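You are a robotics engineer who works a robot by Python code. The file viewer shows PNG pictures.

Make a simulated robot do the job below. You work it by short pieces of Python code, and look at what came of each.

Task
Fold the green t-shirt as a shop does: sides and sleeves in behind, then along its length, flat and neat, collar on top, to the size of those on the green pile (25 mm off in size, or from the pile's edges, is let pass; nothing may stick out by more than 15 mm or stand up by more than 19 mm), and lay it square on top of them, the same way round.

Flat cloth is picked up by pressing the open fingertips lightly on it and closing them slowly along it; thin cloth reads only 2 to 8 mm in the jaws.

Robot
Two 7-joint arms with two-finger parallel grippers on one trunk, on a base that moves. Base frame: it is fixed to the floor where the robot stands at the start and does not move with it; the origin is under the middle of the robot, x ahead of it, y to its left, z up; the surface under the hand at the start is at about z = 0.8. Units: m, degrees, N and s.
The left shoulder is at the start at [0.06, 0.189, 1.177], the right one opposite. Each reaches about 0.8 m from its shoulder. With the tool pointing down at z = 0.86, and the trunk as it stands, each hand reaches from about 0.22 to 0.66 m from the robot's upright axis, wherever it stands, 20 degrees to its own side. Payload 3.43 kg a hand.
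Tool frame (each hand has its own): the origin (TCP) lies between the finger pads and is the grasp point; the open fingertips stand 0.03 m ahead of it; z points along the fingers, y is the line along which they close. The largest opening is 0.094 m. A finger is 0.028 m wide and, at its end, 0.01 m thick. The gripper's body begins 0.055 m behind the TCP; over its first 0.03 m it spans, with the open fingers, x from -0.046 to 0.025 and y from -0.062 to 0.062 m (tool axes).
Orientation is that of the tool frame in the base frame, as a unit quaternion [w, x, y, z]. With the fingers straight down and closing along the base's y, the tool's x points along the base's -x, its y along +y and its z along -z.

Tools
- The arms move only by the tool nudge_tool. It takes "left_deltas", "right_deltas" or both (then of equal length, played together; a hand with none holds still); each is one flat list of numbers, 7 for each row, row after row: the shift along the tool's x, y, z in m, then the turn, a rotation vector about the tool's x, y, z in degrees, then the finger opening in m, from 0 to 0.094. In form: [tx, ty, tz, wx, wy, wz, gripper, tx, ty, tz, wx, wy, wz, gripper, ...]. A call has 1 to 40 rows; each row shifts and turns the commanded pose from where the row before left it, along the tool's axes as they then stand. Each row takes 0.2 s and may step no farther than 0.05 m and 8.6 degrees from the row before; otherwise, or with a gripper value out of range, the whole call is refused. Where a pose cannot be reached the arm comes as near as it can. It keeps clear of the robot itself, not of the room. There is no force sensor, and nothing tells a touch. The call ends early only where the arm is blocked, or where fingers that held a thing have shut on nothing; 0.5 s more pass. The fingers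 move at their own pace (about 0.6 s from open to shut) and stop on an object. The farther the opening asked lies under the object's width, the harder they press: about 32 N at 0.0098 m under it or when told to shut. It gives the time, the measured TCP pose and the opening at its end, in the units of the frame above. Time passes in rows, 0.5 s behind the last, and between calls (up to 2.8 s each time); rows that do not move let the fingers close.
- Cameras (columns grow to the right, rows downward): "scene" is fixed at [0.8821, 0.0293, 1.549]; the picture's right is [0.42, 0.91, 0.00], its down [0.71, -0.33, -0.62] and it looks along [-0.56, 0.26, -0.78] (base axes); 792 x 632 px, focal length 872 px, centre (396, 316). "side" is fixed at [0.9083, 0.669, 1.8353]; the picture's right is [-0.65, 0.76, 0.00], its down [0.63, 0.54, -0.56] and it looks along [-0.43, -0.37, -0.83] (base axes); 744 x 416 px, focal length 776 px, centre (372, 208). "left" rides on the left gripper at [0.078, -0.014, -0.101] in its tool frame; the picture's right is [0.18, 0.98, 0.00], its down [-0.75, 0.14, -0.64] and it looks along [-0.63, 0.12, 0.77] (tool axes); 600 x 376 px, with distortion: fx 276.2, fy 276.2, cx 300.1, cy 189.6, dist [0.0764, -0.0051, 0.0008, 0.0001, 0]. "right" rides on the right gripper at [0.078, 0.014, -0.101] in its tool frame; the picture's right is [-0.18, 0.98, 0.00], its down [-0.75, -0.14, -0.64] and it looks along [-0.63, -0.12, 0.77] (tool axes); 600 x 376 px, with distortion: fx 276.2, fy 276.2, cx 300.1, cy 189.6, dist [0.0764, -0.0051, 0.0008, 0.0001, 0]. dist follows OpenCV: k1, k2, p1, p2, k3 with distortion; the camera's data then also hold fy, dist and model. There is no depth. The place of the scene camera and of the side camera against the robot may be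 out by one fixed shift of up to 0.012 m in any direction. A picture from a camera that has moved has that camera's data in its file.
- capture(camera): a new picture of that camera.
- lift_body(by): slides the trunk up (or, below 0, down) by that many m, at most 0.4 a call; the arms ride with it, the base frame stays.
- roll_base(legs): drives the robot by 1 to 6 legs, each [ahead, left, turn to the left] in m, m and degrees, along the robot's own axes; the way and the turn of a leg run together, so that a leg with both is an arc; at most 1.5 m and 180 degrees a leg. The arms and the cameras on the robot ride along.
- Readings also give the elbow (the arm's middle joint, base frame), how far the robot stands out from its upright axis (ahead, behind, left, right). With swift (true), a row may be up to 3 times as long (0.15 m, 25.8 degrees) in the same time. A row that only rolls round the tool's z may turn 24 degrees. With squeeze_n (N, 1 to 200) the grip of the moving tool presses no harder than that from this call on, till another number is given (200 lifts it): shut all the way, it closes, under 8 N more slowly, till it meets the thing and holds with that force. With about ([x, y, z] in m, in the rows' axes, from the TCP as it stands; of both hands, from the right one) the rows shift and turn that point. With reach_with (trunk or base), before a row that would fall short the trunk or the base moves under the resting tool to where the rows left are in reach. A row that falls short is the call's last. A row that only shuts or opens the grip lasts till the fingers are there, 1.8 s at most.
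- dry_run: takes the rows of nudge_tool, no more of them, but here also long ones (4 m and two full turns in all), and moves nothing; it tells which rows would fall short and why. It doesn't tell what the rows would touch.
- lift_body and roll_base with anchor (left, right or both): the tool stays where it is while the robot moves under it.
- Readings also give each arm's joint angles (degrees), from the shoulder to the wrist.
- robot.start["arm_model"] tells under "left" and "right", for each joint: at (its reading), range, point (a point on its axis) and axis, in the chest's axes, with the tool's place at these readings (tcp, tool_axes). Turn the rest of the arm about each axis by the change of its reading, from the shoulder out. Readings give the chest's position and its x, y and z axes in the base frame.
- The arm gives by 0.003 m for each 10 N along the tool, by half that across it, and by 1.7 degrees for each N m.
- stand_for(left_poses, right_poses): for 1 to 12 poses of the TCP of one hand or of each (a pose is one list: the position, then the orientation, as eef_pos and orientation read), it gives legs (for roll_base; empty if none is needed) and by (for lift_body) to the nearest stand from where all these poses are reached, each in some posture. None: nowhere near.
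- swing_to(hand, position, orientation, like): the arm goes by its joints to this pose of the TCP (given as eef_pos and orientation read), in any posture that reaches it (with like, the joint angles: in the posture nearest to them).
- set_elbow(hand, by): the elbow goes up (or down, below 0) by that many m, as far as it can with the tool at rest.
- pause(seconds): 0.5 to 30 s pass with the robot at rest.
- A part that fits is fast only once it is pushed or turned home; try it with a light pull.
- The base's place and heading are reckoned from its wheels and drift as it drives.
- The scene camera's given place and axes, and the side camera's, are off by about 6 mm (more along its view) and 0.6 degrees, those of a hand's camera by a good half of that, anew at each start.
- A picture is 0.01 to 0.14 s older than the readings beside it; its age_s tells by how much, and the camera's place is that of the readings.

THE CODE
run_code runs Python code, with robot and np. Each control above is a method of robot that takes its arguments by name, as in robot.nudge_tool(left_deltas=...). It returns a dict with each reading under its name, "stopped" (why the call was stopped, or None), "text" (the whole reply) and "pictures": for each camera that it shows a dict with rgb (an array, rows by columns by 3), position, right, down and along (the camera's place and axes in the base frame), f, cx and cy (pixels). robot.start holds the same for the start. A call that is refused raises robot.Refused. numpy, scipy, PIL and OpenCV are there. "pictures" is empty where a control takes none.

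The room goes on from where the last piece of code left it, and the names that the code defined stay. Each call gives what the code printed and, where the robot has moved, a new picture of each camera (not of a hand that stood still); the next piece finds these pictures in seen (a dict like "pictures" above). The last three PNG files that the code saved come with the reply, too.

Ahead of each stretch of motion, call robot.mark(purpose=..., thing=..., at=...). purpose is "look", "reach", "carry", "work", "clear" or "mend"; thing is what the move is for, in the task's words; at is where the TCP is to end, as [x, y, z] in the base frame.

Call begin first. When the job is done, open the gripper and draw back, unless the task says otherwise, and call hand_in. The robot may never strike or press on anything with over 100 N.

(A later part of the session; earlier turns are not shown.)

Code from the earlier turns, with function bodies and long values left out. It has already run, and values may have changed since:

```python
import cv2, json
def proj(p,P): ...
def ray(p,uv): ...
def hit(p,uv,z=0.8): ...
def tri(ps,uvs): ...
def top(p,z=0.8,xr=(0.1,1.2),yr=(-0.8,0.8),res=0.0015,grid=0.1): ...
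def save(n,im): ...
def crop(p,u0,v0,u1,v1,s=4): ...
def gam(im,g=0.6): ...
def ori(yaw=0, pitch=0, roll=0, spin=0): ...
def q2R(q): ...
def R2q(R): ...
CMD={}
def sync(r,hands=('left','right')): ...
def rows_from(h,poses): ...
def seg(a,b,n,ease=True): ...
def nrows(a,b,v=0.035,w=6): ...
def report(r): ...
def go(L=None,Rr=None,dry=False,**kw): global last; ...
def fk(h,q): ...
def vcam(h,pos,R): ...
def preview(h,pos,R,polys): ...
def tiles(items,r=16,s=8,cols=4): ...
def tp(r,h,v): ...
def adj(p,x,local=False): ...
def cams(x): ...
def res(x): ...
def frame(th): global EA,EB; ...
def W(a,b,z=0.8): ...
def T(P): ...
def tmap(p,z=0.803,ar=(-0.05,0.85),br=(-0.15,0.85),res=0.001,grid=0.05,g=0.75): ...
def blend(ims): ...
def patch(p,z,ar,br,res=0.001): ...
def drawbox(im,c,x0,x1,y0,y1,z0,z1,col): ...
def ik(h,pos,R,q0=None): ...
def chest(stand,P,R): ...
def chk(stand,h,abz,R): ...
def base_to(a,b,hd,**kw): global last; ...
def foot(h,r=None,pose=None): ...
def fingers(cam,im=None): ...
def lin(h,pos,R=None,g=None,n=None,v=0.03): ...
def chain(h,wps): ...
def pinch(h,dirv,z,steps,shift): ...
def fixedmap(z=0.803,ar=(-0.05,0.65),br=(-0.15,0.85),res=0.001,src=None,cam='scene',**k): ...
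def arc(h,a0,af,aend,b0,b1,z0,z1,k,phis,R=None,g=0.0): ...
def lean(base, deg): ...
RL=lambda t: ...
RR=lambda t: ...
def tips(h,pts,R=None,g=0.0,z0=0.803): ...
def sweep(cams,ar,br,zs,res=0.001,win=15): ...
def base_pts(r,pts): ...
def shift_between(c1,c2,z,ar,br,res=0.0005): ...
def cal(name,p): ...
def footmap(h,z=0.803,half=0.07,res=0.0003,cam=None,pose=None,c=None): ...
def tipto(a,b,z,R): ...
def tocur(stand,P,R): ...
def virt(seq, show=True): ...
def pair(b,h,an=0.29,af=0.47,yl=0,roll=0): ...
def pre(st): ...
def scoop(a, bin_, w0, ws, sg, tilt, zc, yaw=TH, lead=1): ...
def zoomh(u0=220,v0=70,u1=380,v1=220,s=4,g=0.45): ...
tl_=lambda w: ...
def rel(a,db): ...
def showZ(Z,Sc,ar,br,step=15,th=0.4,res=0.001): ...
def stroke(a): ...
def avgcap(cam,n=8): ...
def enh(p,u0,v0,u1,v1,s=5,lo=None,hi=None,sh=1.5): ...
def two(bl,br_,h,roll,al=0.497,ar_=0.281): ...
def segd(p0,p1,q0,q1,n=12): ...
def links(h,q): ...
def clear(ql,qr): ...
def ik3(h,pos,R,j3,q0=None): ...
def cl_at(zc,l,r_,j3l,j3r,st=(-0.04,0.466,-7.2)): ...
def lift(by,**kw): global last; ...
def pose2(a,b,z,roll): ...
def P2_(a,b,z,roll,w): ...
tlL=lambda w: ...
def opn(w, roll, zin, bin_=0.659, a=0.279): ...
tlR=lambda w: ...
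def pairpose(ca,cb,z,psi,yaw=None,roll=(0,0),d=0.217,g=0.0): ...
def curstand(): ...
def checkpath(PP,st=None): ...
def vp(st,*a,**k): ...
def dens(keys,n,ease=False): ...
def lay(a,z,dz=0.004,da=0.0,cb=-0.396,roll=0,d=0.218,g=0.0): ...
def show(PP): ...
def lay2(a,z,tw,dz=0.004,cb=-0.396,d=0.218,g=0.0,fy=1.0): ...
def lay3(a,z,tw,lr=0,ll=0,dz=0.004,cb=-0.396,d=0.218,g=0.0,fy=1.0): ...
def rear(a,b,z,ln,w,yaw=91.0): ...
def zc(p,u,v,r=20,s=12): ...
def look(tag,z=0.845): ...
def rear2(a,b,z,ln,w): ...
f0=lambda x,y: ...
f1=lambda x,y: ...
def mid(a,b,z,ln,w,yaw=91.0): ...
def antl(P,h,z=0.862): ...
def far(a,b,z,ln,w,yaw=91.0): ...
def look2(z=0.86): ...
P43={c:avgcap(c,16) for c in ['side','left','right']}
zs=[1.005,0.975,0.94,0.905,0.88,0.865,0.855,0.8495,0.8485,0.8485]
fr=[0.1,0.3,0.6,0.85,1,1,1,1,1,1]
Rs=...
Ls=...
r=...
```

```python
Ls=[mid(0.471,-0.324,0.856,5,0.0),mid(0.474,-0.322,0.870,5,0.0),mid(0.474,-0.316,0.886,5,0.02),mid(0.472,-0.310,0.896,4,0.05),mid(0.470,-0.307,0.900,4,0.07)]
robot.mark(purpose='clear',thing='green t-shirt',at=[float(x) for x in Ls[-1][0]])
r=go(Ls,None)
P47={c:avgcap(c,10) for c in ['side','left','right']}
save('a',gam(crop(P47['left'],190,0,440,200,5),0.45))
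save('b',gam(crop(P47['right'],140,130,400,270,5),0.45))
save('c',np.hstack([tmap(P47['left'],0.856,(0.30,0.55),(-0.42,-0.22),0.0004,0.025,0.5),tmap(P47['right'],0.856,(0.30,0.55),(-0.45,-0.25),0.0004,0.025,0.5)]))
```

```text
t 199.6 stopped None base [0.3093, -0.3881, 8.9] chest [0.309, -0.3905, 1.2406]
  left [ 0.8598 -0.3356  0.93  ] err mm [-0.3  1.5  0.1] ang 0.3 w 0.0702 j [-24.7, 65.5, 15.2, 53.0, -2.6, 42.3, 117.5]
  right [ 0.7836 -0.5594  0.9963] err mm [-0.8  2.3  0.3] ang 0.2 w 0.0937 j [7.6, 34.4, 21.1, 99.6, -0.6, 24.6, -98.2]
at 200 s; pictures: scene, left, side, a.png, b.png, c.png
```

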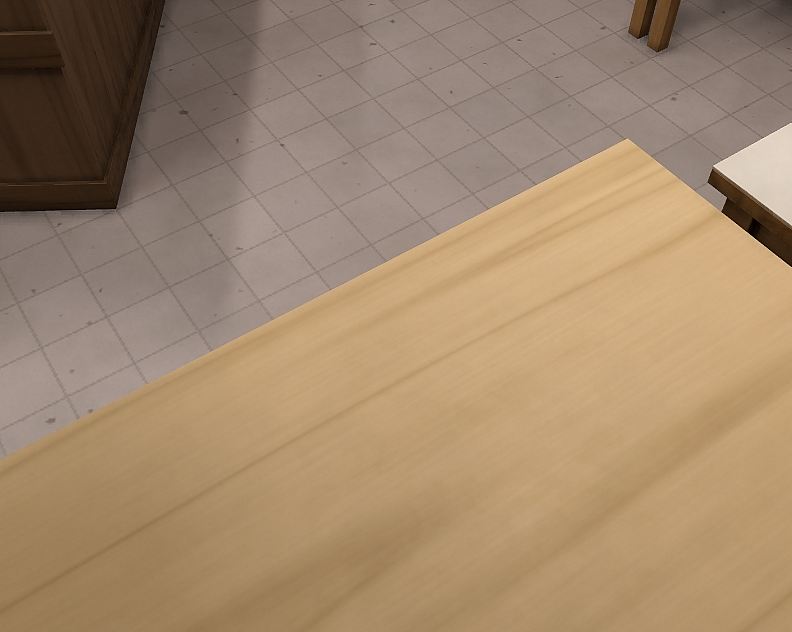

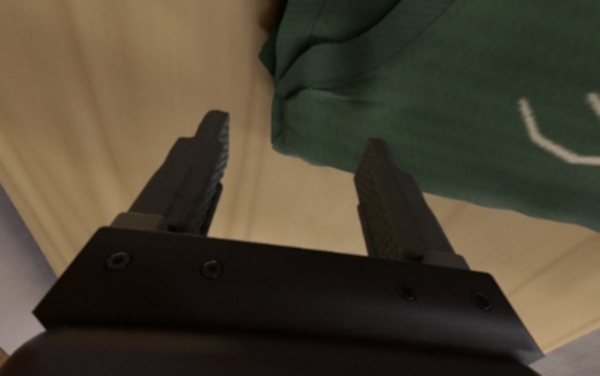

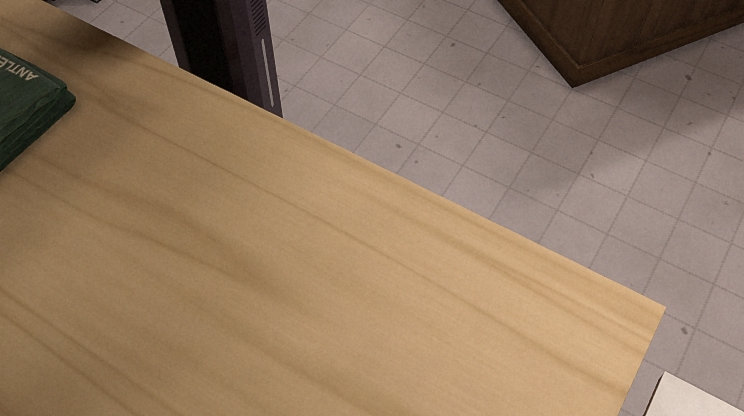

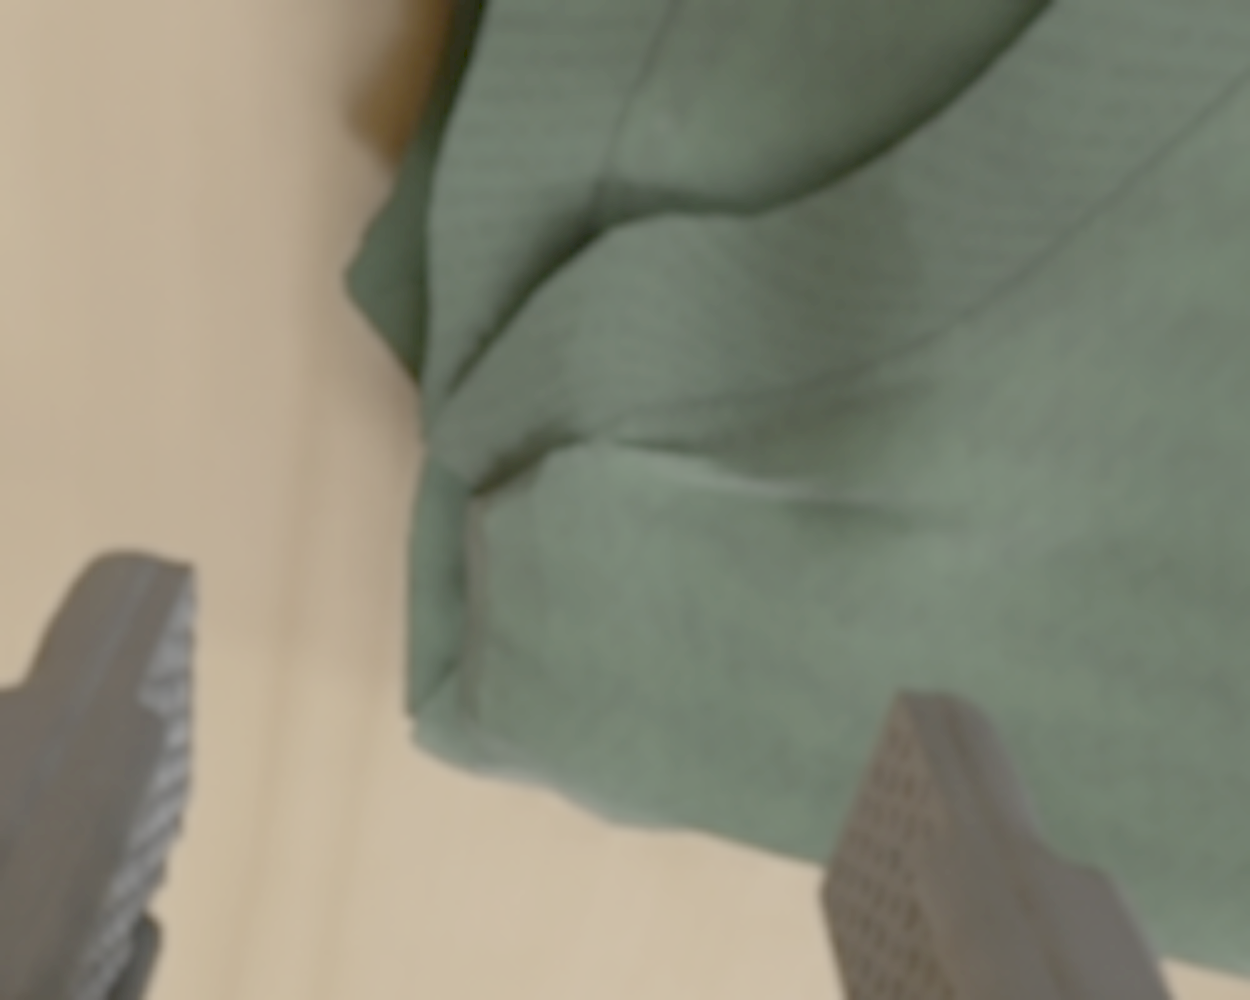

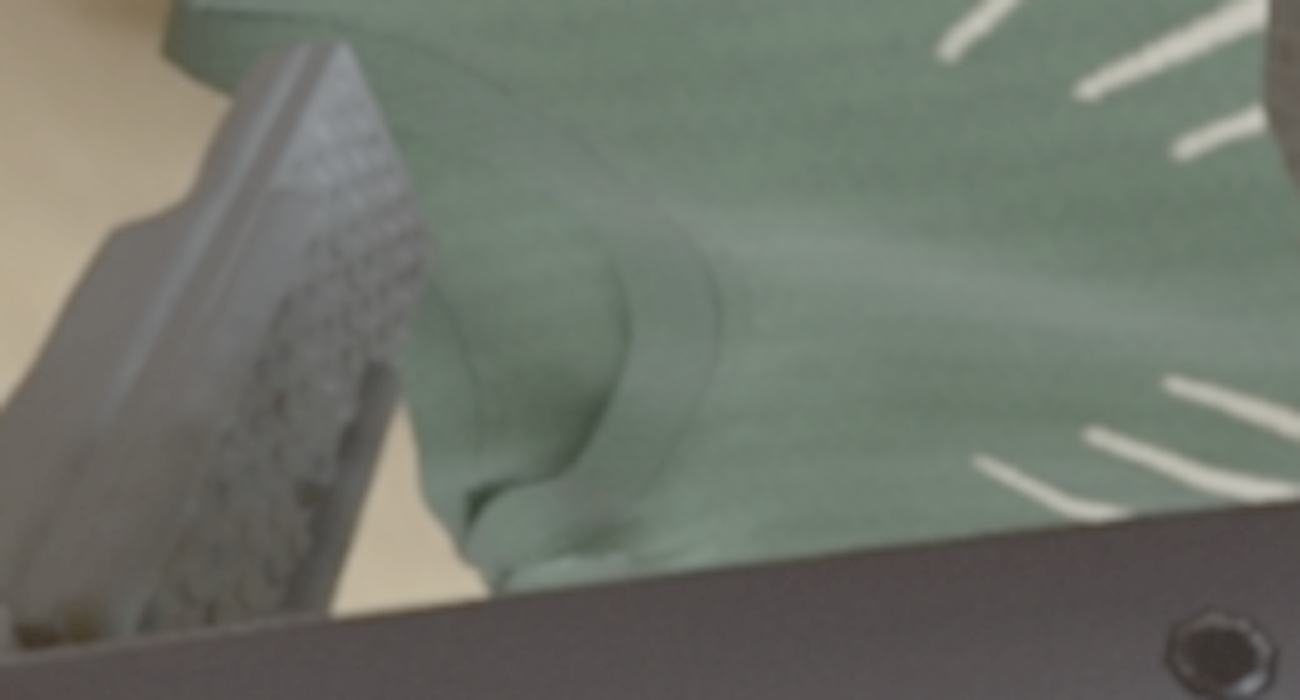

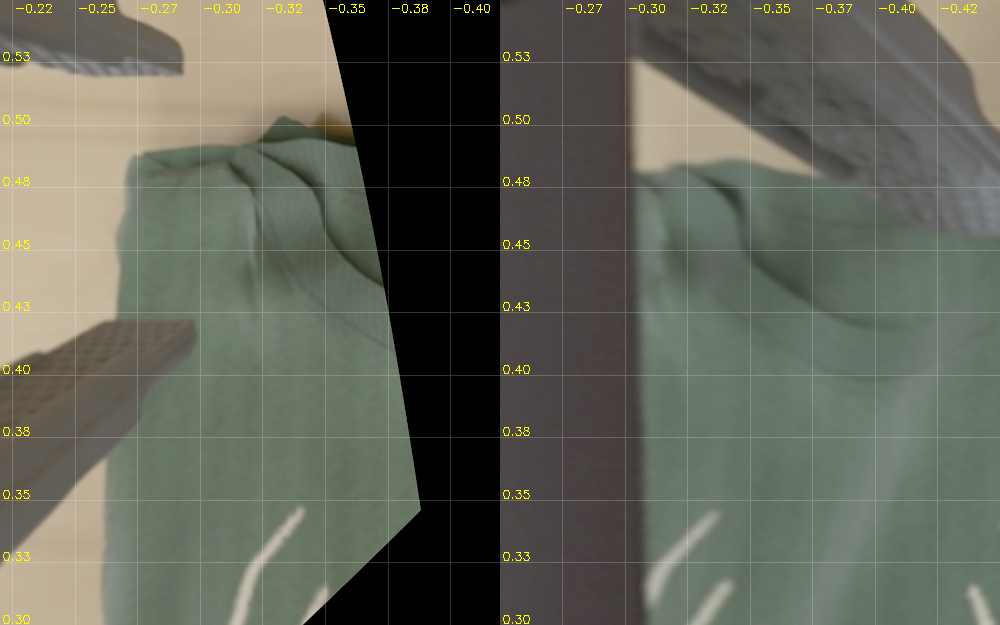

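```python
fr=[0.06,0.18,0.33,0.5,0.67,0.82,0.94,1.0]
Ls=[mid(0.470+(0.27-0.470)*f**1.3,-0.307+(-0.300+0.307)*f,0.900+(1.10-0.900)*f,4*(1-f),0.094) for f in fr]
Rs=[mid(0.358+(0.27-0.358)*f**1.3,-0.517+(-0.510+0.517)*f,0.966+(1.10-0.966)*f,0,0.094) for f in fr]
r=go(Ls,Rs,dry=True)
if 'every row' in r['text']:
    robot.mark(purpose='clear',thing='green t-shirt',at=[float(x) for x in Ls[-1][0]])
    r=go(Ls,Rs)
    P48={c:avgcap(c,20) for c in ['side','left','right']}
    save('a',np.hstack([tmap(P48['right'],0.858,(0.10,0.55),(-0.58,-0.20),0.0005,0.025,0.5),tmap(P48['left'],0.858,(0.10,0.55),(-0.42,-0.20),0.0005,0.025,0.5)]))
    save('b',gam(crop(P48['right'],100,0,440,220,4),0.5))
    save('c',gam(crop(P48['side'],0,20,100,180,6),0.45))
```

```text
every row is in reach
Traceback (most recent call last):
  File "code154", line 7, in <module>
    r=go(Ls,Rs)
  File "code4", line 44, in go
    r=robot.nudge_tool(**args,**kw)
Refused: row 5 steps farther than a row can; nothing moved
at 200 s; pictures: scene, side
```

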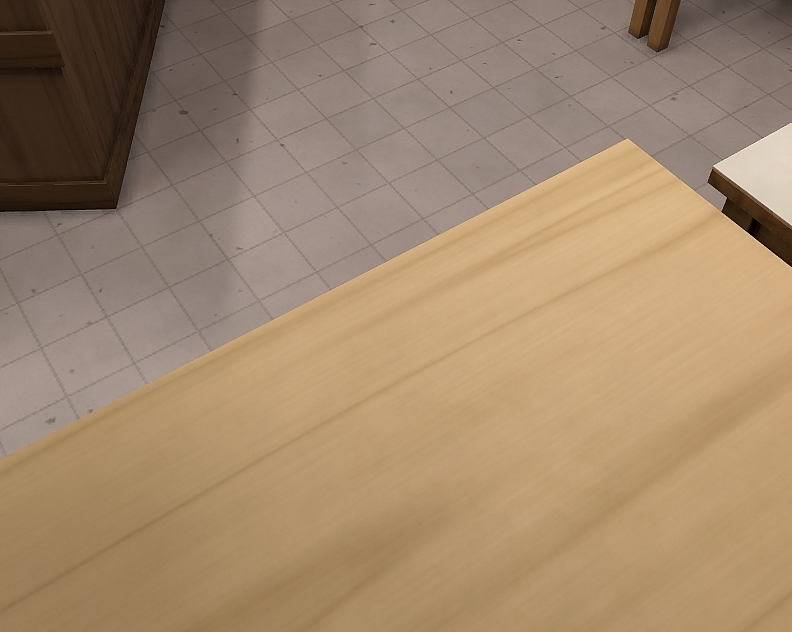

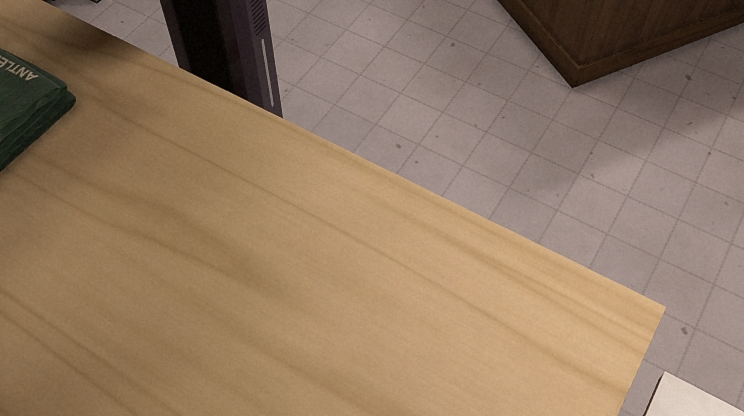

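```python
fr=[0.05,0.15,0.28,0.42,0.56,0.70,0.83,0.94,1.0]
Ls=[mid(0.470+(0.29-0.470)*f**1.3,-0.307+(-0.300+0.307)*f,0.900+(1.06-0.900)*f,4*(1-f),0.094) for f in fr]
Rs=[mid(0.358+(0.29-0.358)*f**1.3,-0.517+(-0.505+0.517)*f,0.966+(1.06-0.966)*f,0,0.094) for f in fr]
robot.mark(purpose='clear',thing='green t-shirt',at=[float(x) for x in Ls[-1][0]])
r=go(Ls,Rs)
P48={c:avgcap(c,20) for c in ['side','left','right']}
save('a',np.hstack([tmap(P48['right'],0.858,(0.10,0.55),(-0.58,-0.20),0.0005,0.025,0.5),tmap(P48['left'],0.858,(0.10,0.55),(-0.42,-0.20),0.0005,0.025,0.5)]))
save('b',gam(crop(P48['right'],100,0,460,230,4),0.5))
save('c',gam(crop(P48['side'],0,20,100,180,6),0.45))
ar=(0.14,0.52); br=(-0.55,-0.25)
Z,Sc=sweep([P47['right'],P48['right']],ar,br,np.arange(0.825,0.895,0.001),win=15); showZ(Z,Sc,ar,br,15,0.5)
ar=(0.14,0.52); br=(-0.38,-0.25)
Z,Sc=sweep([P47['left'],P48['left']],ar,br,np.arange(0.825,0.895,0.001),win=15); showZ(Z,Sc,ar,br,15,0.45)
Z,Sc=sweep([P48['right'],P48['left']],ar,br,np.arange(0.825,0.895,0.001),win=15); showZ(Z,Sc,ar,br,15,0.45)
```

```text
t 202.0 stopped None base [0.3093, -0.3881, 8.9] chest [0.3084, -0.3903, 1.2406]
  left [ 0.6839 -0.3563  1.0893] err mm [ 0.6  1.8 -0.7] ang 0.4 w 0.094 j [-34.0, 17.3, 26.6, 96.9, 0.0, 38.7, 125.0]
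  right [ 0.7148 -0.5578  1.0898] err mm [-0.5  2.7 -0.2] ang 0.3 w 0.0937 j [7.0, 12.7, 19.8, 116.8, -0.5, 30.4, -97.8]
   b: -250 -265 -280 -295 -310 -325 -340 -355 -370 -385 -400 -415 -430 -445 -460 -475 -490 -505 -520 -535
0.520    .    .    .    .    .    .    .    .    .    .    .    .    .    .    .   47   58   25   25   25
0.505    .    .    .    .    .    .    .    .    .    .    .    .    .    .    .    .    .   34    .   30
0.490    .    .    .    .    .    .    .    .    .    .    .    .    .    .    .   53    .    .    .    .
0.475    .    .    .    .    .    .    .    .    .    .    .    .    .    .    .    .    .    .    .   33
0.460    .    .    .    .    .    .    .    .    .    .    .    .    .    .    .    .   58    .    .   51
0.445    .    .    .    .    .    .    .    .    .    .    .    .   52    .    .   56   59   60   62   61
0.430    .    .   28    .    .    .    .    .    .    .    .    .    .    .   54   58   59   61   61   25
0.415   43   25   29    .    .    .   60   56    .   53    .    .   54   58   60   60   60   61   63   29
0.400    .    .    .    .    .   57   57   56   52   52   52   57   61   61   62   61   62   64   64   39
0.385    .    .    .    .    .    .   57   57   53   55   57   61   69   64   60   60   61   64   65   40
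0.370    .    .    .    .   59    .   59   59   56   56   57   64   68   64   60   61   62   65   67   33
0.355    .    .    .    .    .    .    .   57   59   59   62   68   66   66   61   59   62   66   67   31
0.340    .    .    .    .    .    .   65   60   61   62   66   69   68    .   59    .   61   64   66   35
0.325   43    .    .    .    .   65   73    .   62   64   70   70   70    .   58   61    .   61   64   43
0.310    .    .    .    .    .   62   66   75    .   67   74   72    .   64   65   61    .   60   63   53
0.295    .    .    .    .    .    .   71   80   76    .   72    .   66   65   68   61    .   61   65    .
0.280    .    .    .    .    .    .   75   74   83    .    .    .    .    .    .    .    .   62   66    .
0.265    .    .    .    .    .    .   71   76    .    .    .    .    .    .    .    .    .   65   67    .
0.250   43    .    .    .    .    .    .    .    .    .    .    .    .    .    .    .   65   65   68    .
0.235   44    .    .    .    .    .    .    .    .    .    .    .    .    .    .   66   65   65   68    .
0.220    .    .    .    .    .    .    .    .    .    .    .    .    .    .    .   69   66   65    .    .
0.205    .    .    .    .    .    .    .    .    .    .    .    .    .    .    .    .    .   66    .    .
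0.190    .    .    .    .    .    .    .    .    .    .    .    .   68   72   72   71   72    .    .    .
0.175    .    .    .    .    .    .    .    .    .    .    .    .    .   69   69   69    .    .    .    .
0.160    .    .    .    .    .    .    .    .   92    .    .    .    .    .    .    .    .    .    .    .
0.145    .    .    .    .    .    .   43   78    .    .    .   40   42   44   45   46    .    .    .    .
   b: -250 -265 -280 -295 -310 -325 -340 -355 -370
0.520   73   74    .    .    .    .    .    .    .
0.505    .    .    .    .    .    .    .    .    .
0.490   42   46   54    .    .    .    .    .    .
0.475   42   49   58    .    .    .    .    .    .
0.460   45   52    .    .    .    .    .    .    .
0.445   47   53    .    .    .    .    .    .    .
0.430   48   54    .    .   41    .    .    .    .
0.415    .    .    .    .    .    .    .    .    .
0.400    .    .    .    .    .    .    .    .    .
0.385    .    .    .    .    .    .    .    .    .
0.370    .    .    .   68   67    .    .    .    .
0.355    .   64   69   68    .    .    .    .    .
0.340   28   61    .   69    .    .    .    .    .
0.325   54   59    .   70    .   62    .    .    .
0.310   53   56    .   68   51   56    .    .    .
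0.295   52   54   61   67    .    .    .    .    .
0.280   55   61    .    .    .    .    .    .    .
0.265   35   61    .    .    .    .    .    .    .
0.250   35   59    .    .    .    .    .    .    .
0.235   34   60    .    .    .    .    .    .    .
0.220   31    .    .    .    .    .    .    .    .
0.205    .    .    .    .    .    .    .    .    .
0.190    .    .    .    .    .    .    .    .    .
0.175    .    .    .    .    .    .    .    .    .
0.160    .    .    .    .    .    .    .    .    .
0.145    .    .    .    .    .    .    .    .    .
   b: -250 -265 -280 -295 -310 -325 -340 -355 -370
0.520    .    .    .    .    .    .    .    .    .
0.505    .    .    .    .    .    .    .    .    .
0.490    .    .    .   25    .    .    .    .    .
0.475   29    .    .    .    .    .    .    .    .
0.460   48   51    .    .    .    .    .    .    .
0.445   51   54    .    .    .    .    .    .    .
0.430   54   58    .    .   33    .    .    .    .
0.415    .   60   62    .   34    .    .    .    .
0.400    .   62   64    .    .    .    .    .    .
0.385    .   63   65   41    .    .    .    .    .
0.370   42   64   66   41    .    .    .    .    .
0.355   25   64   66   43    .    .    .    .    .
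0.340   26   61    .   66    .    .    .    .    .
0.325   41   56    .   65    .   59    .    .    .
0.310   54   55    .   65   64   63    .    .    .
0.295   41   58    .   81    .   70   95    .    .
0.280   59   62   66   68    .   73   71    .    .
0.265   60   62    .   67    .    .   86    .    .
0.250   59   61    .   67    .    .   87    .    .
0.235   45   64    .   66   68    .    .    .    .
0.220   62   65    .    .    .    .    .    .    .
0.205   60   63    .    .    .    .    .    .    .
0.190   57   60    .    .    .    .    .    .    .
0.175    .    .    .    .    .   46    .    .    .
0.160    .    .   89    .    .    .    .    .    .
0.145    .    .    .    .    .    .    .    .    .
at 202 s; pictures: scene, right, left, side, a.png, b.png, c.png
```

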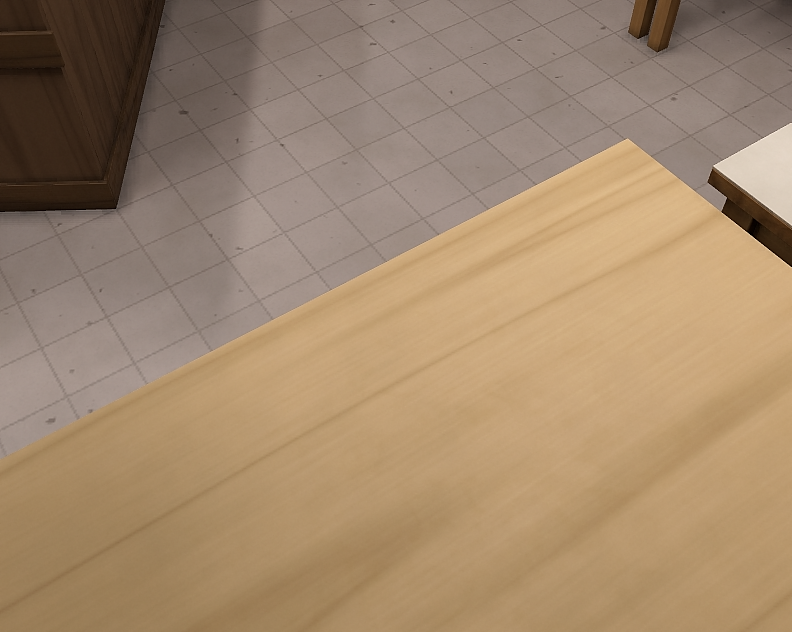

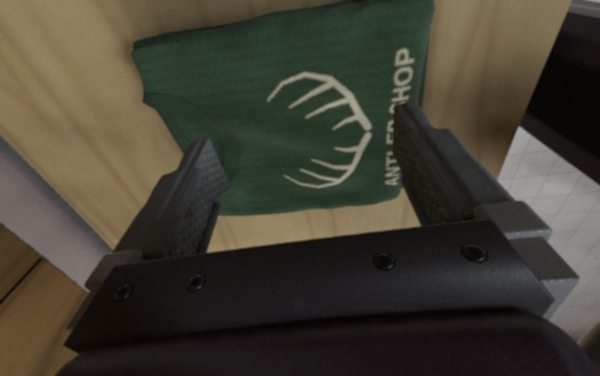

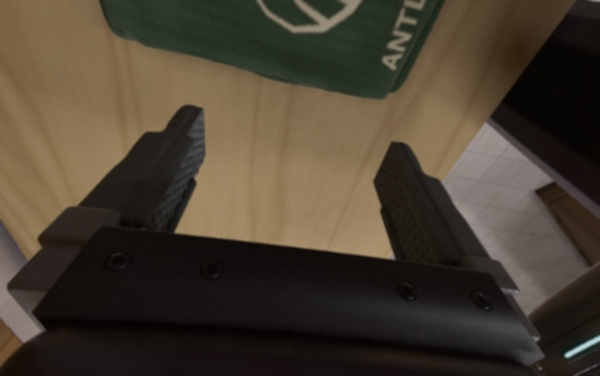

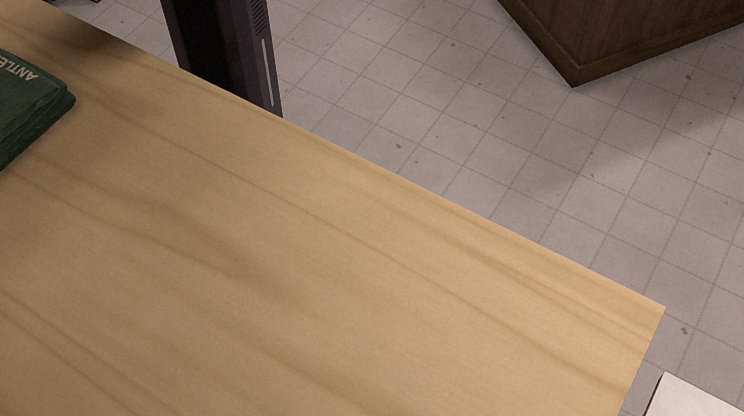

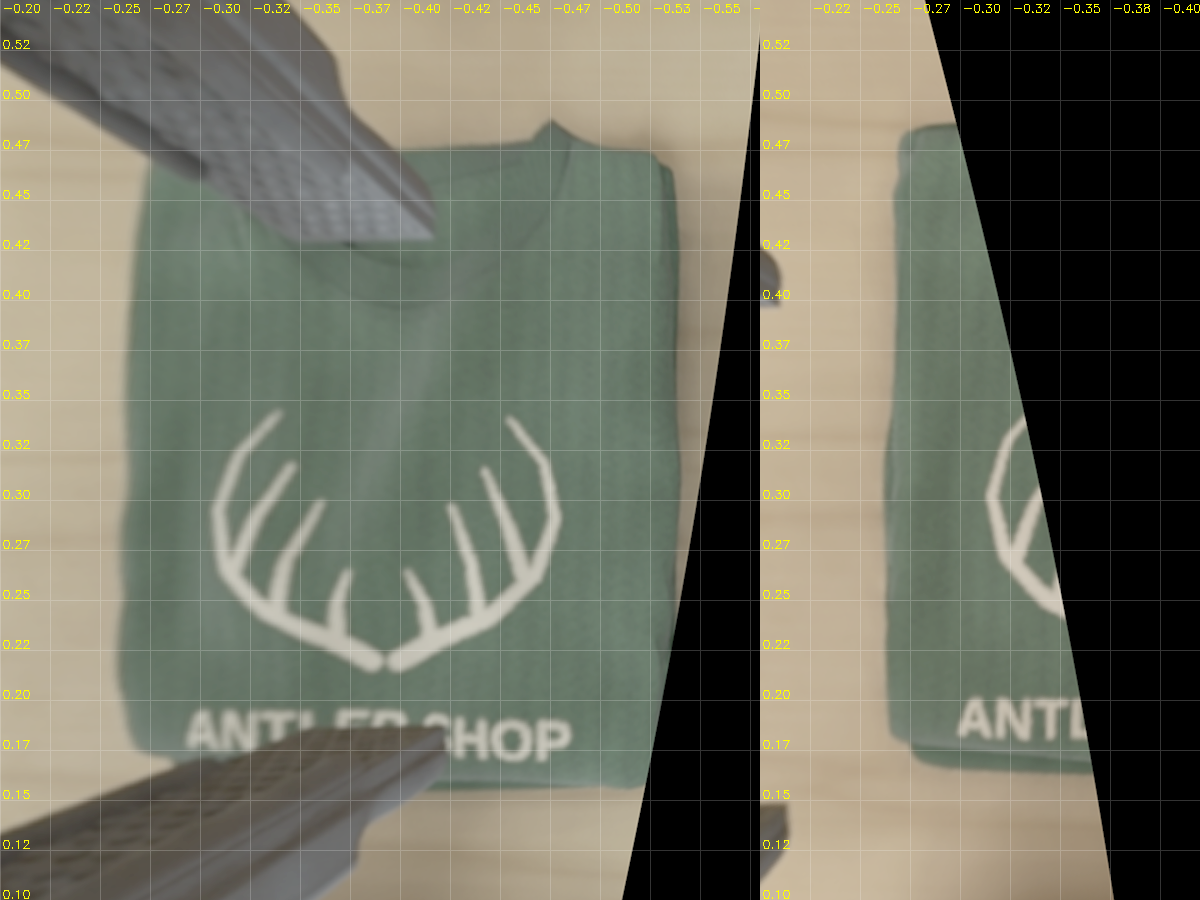

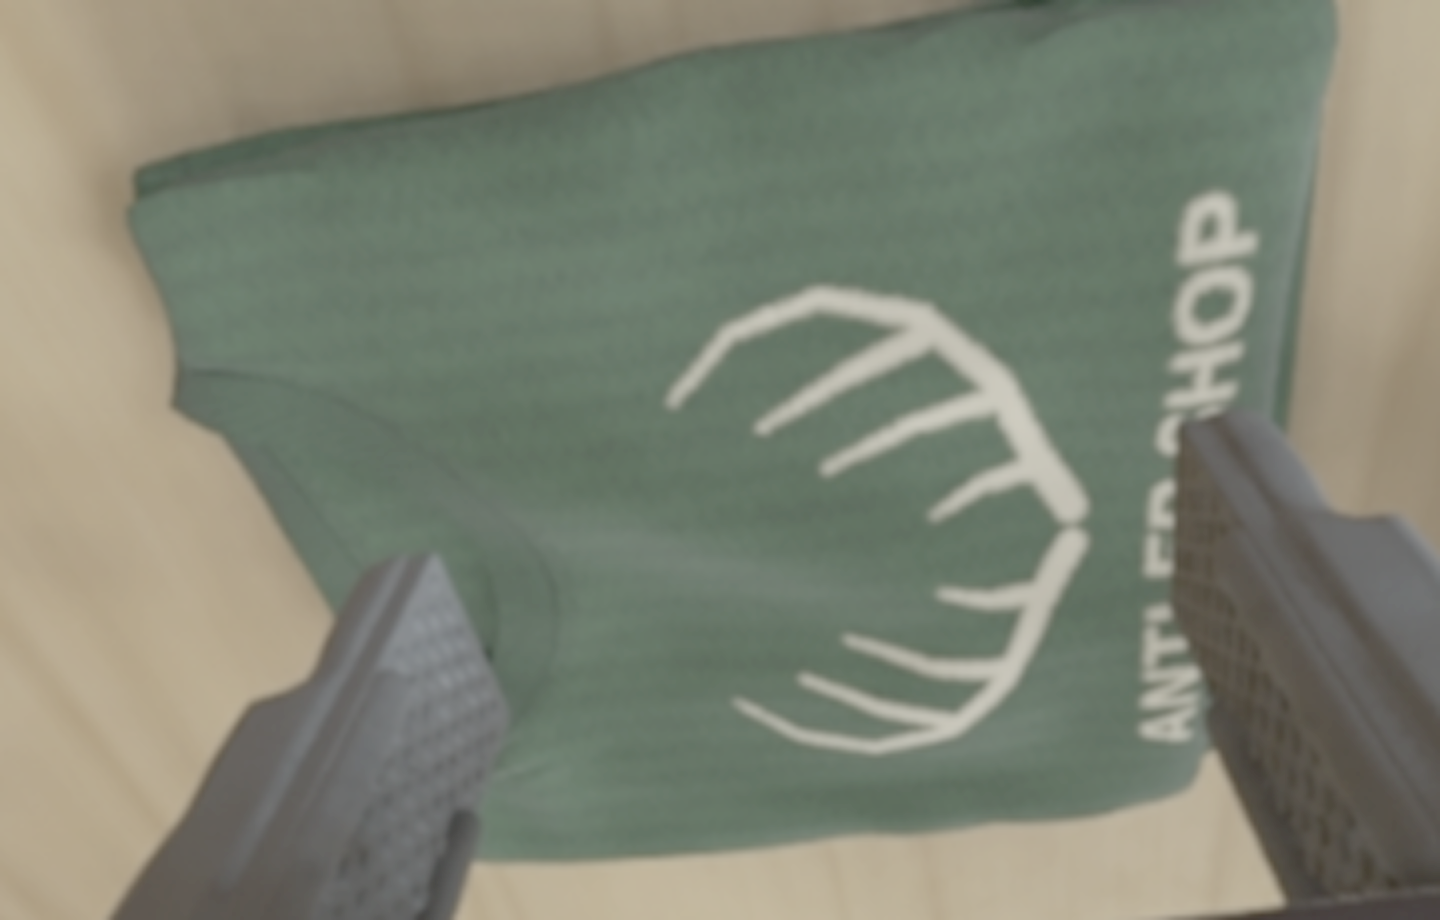

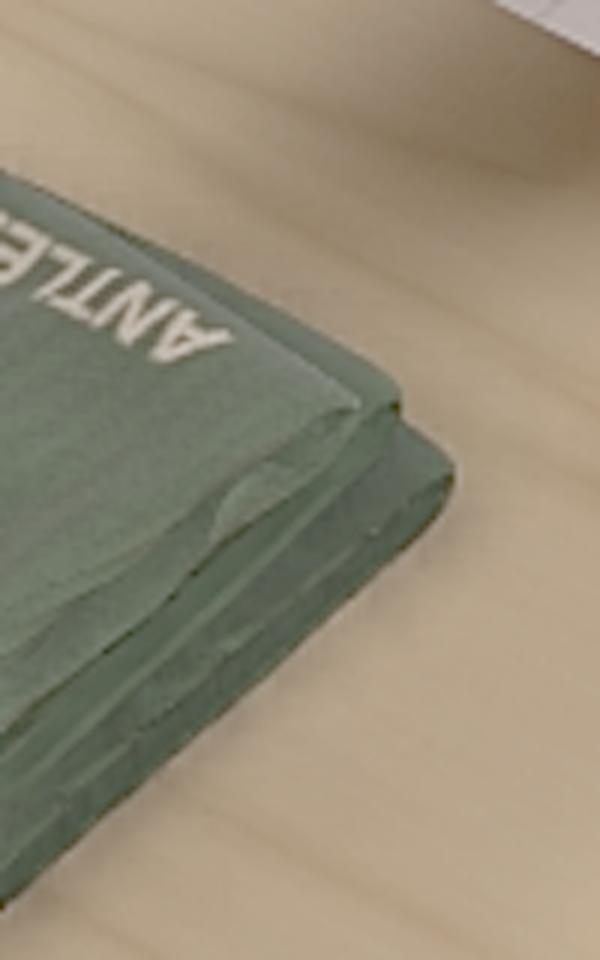

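```python
views={'43R':P43['right'],'47R':P47['right'],'48R':P48['right'],'43L':P43['left'],'47L':P47['left'],'48L':P48['left']}
ims=[]
for k,p in views.items():
    im=tmap(p,0.868,(0.20,0.37),(-0.44,-0.29),0.0003,0.01,0.55); cv2.putText(im,k+str(np.round(T(p['position']),2)),(100,40),0,0.6,(255,0,0),2); ims.append(im)
save('a',np.vstack([np.hstack(ims[:3]),np.hstack(ims[3:])]))
```

```text
at 202 s; pictures: a.png
```

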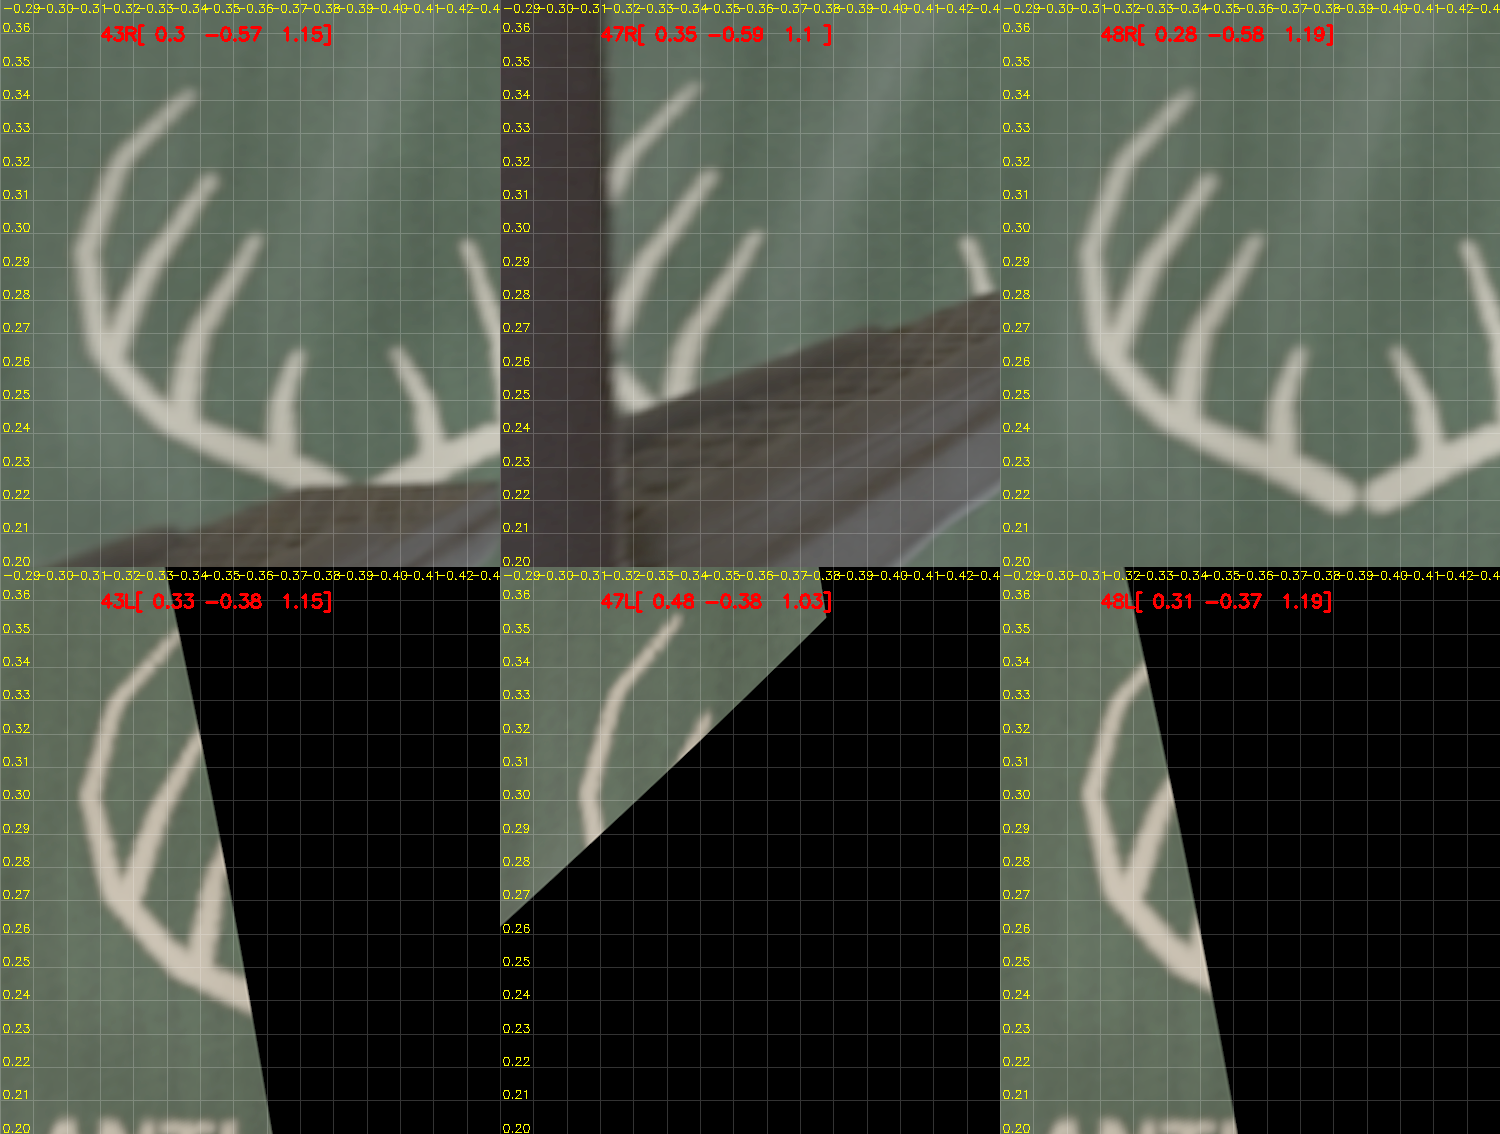

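```python
zs=[1.052,1.035,1.008,0.975,0.94,0.908,0.885,0.869,0.859,0.853,0.851,0.851]
fr=[0.04,0.16,0.36,0.58,0.78,0.92,1,1,1,1,1,1]
fy=[0.06,0.2,0.37,0.54,0.71,0.87,0.97,1,1,1,1,1]
Rs=[mid(0.29+(0.276-0.29)*f,-0.505+(-0.372+0.505)*f,z,0,0.094+(0.036-0.094)*min(1,f*1.2),yaw=91-40*y) for z,f,y in zip(zs,fr,fy)]
fl=[0.1,0.3,0.52,0.72,0.88,0.97,1,1,1,1,1,1]
Ls=[mid(0.29+(0.25-0.29)*f,-0.300+(-0.12+0.300)*f,1.06,0,0.094) for f in fl]
checkpath(list(zip(Ls,Rs))[:8])
print(max(np.linalg.norm(a[0]-b[0]) for S_ in (Ls,Rs) for a,b in zip(S_[1:],S_[:-1])))
r=go(Ls,Rs,dry=True)
```

```text
[-32  16  27 100   0  38 123] [  7  14  20 117   0  29 -95] 0 0 (63, 'cam', 'hand')
[-28  13  27 106   0  35 119] [  4  17  20 118   0  25 -87] 0 0 (83, 'cam', 'hand')
[-22   9  27 112   0  32 113] [ -1  21  20 119   0  20 -75] 0 0 (96, 'cam', 'hand')
[-17   7  27 117   0  30 108] [ -6  27  20 119   0  14 -63] 0 0 (99, 'cam', 'fore')
[-12   5  27 120   0  28 103] [-11  34  20 118   0   8 -51] 0 0 (102, 'cam', 'fore')
[ -8   4  27 121   0  28  99] [-15  41  20 115  -1   4 -41] 0 0 (100, 'cam', 'fore')
[ -7   4  27 122   0  28  98] [-17  45  20 113  -1   2 -34] 0 0 (96, 'cam', 'fore')
[ -7   4  27 122   0  28  98] [-17  48  20 112  -7   0 -28] 0 0 (96, 'cam', 'fore')
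0.044211242913992026
every row is in reach
at 202 s; pictures: scene, side
```

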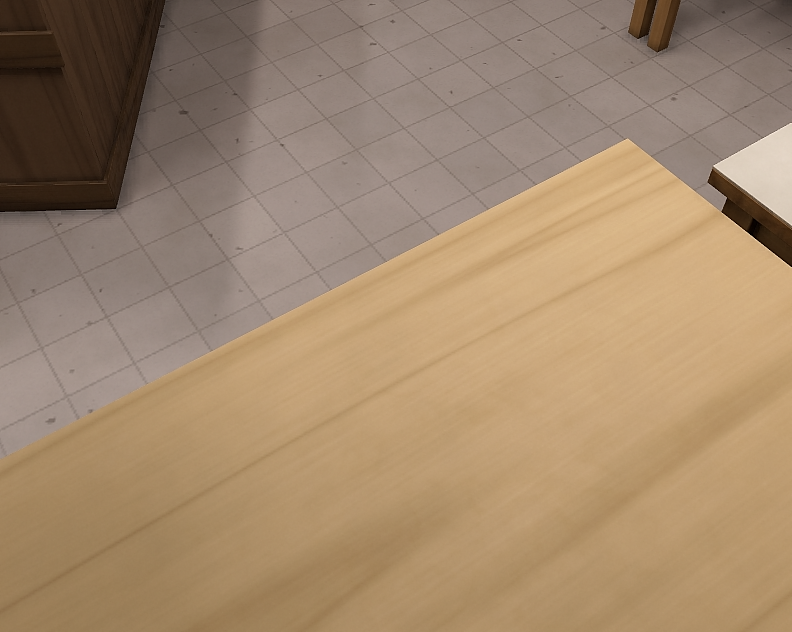

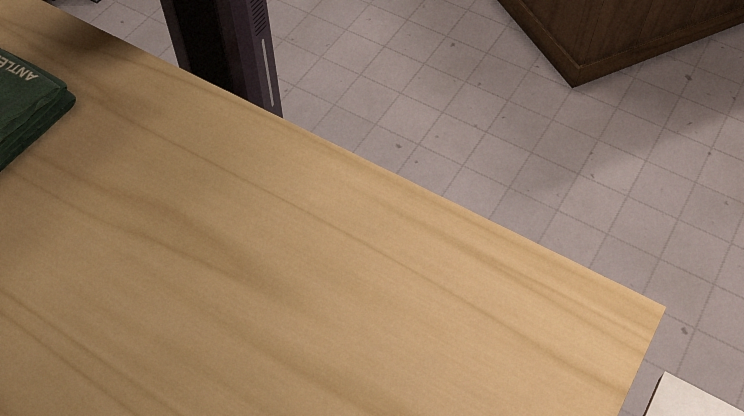

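```python
robot.mark(purpose='work',thing='green t-shirt',at=[float(x) for x in Rs[-1][0]])
r=go(Ls,Rs)
print([np.round(T(f),3).mean(0) for f in foot('right')])
P49={c:avgcap(c,6) for c in ['right']}
save('a',gam(crop(P49['right'],100,0,500,260,3),0.5))
```

```text
t 205.2 stopped None base [0.3093, -0.3881, 8.9] chest [0.3074, -0.3892, 1.2406]
  left [ 0.6157 -0.1841  1.0893] err mm [ 0.1  2.4 -0.7] ang 0.4 w 0.094 j [-6.8, 0.2, 32.7, 117.9, 0.7, 29.0, 97.2]
  right [ 0.6795 -0.4284  0.882 ] err mm [-1.2  3.   1. ] ang 0.3 w 0.0354 j [-17.2, 42.7, 35.5, 99.5, -4.6, 2.4, -29.2]
[array([ 0.293  , -0.38325,  0.852  ]), array([ 0.25775, -0.35475,  0.852  ])]
at 205 s; pictures: scene, right, left, side, a.png
```

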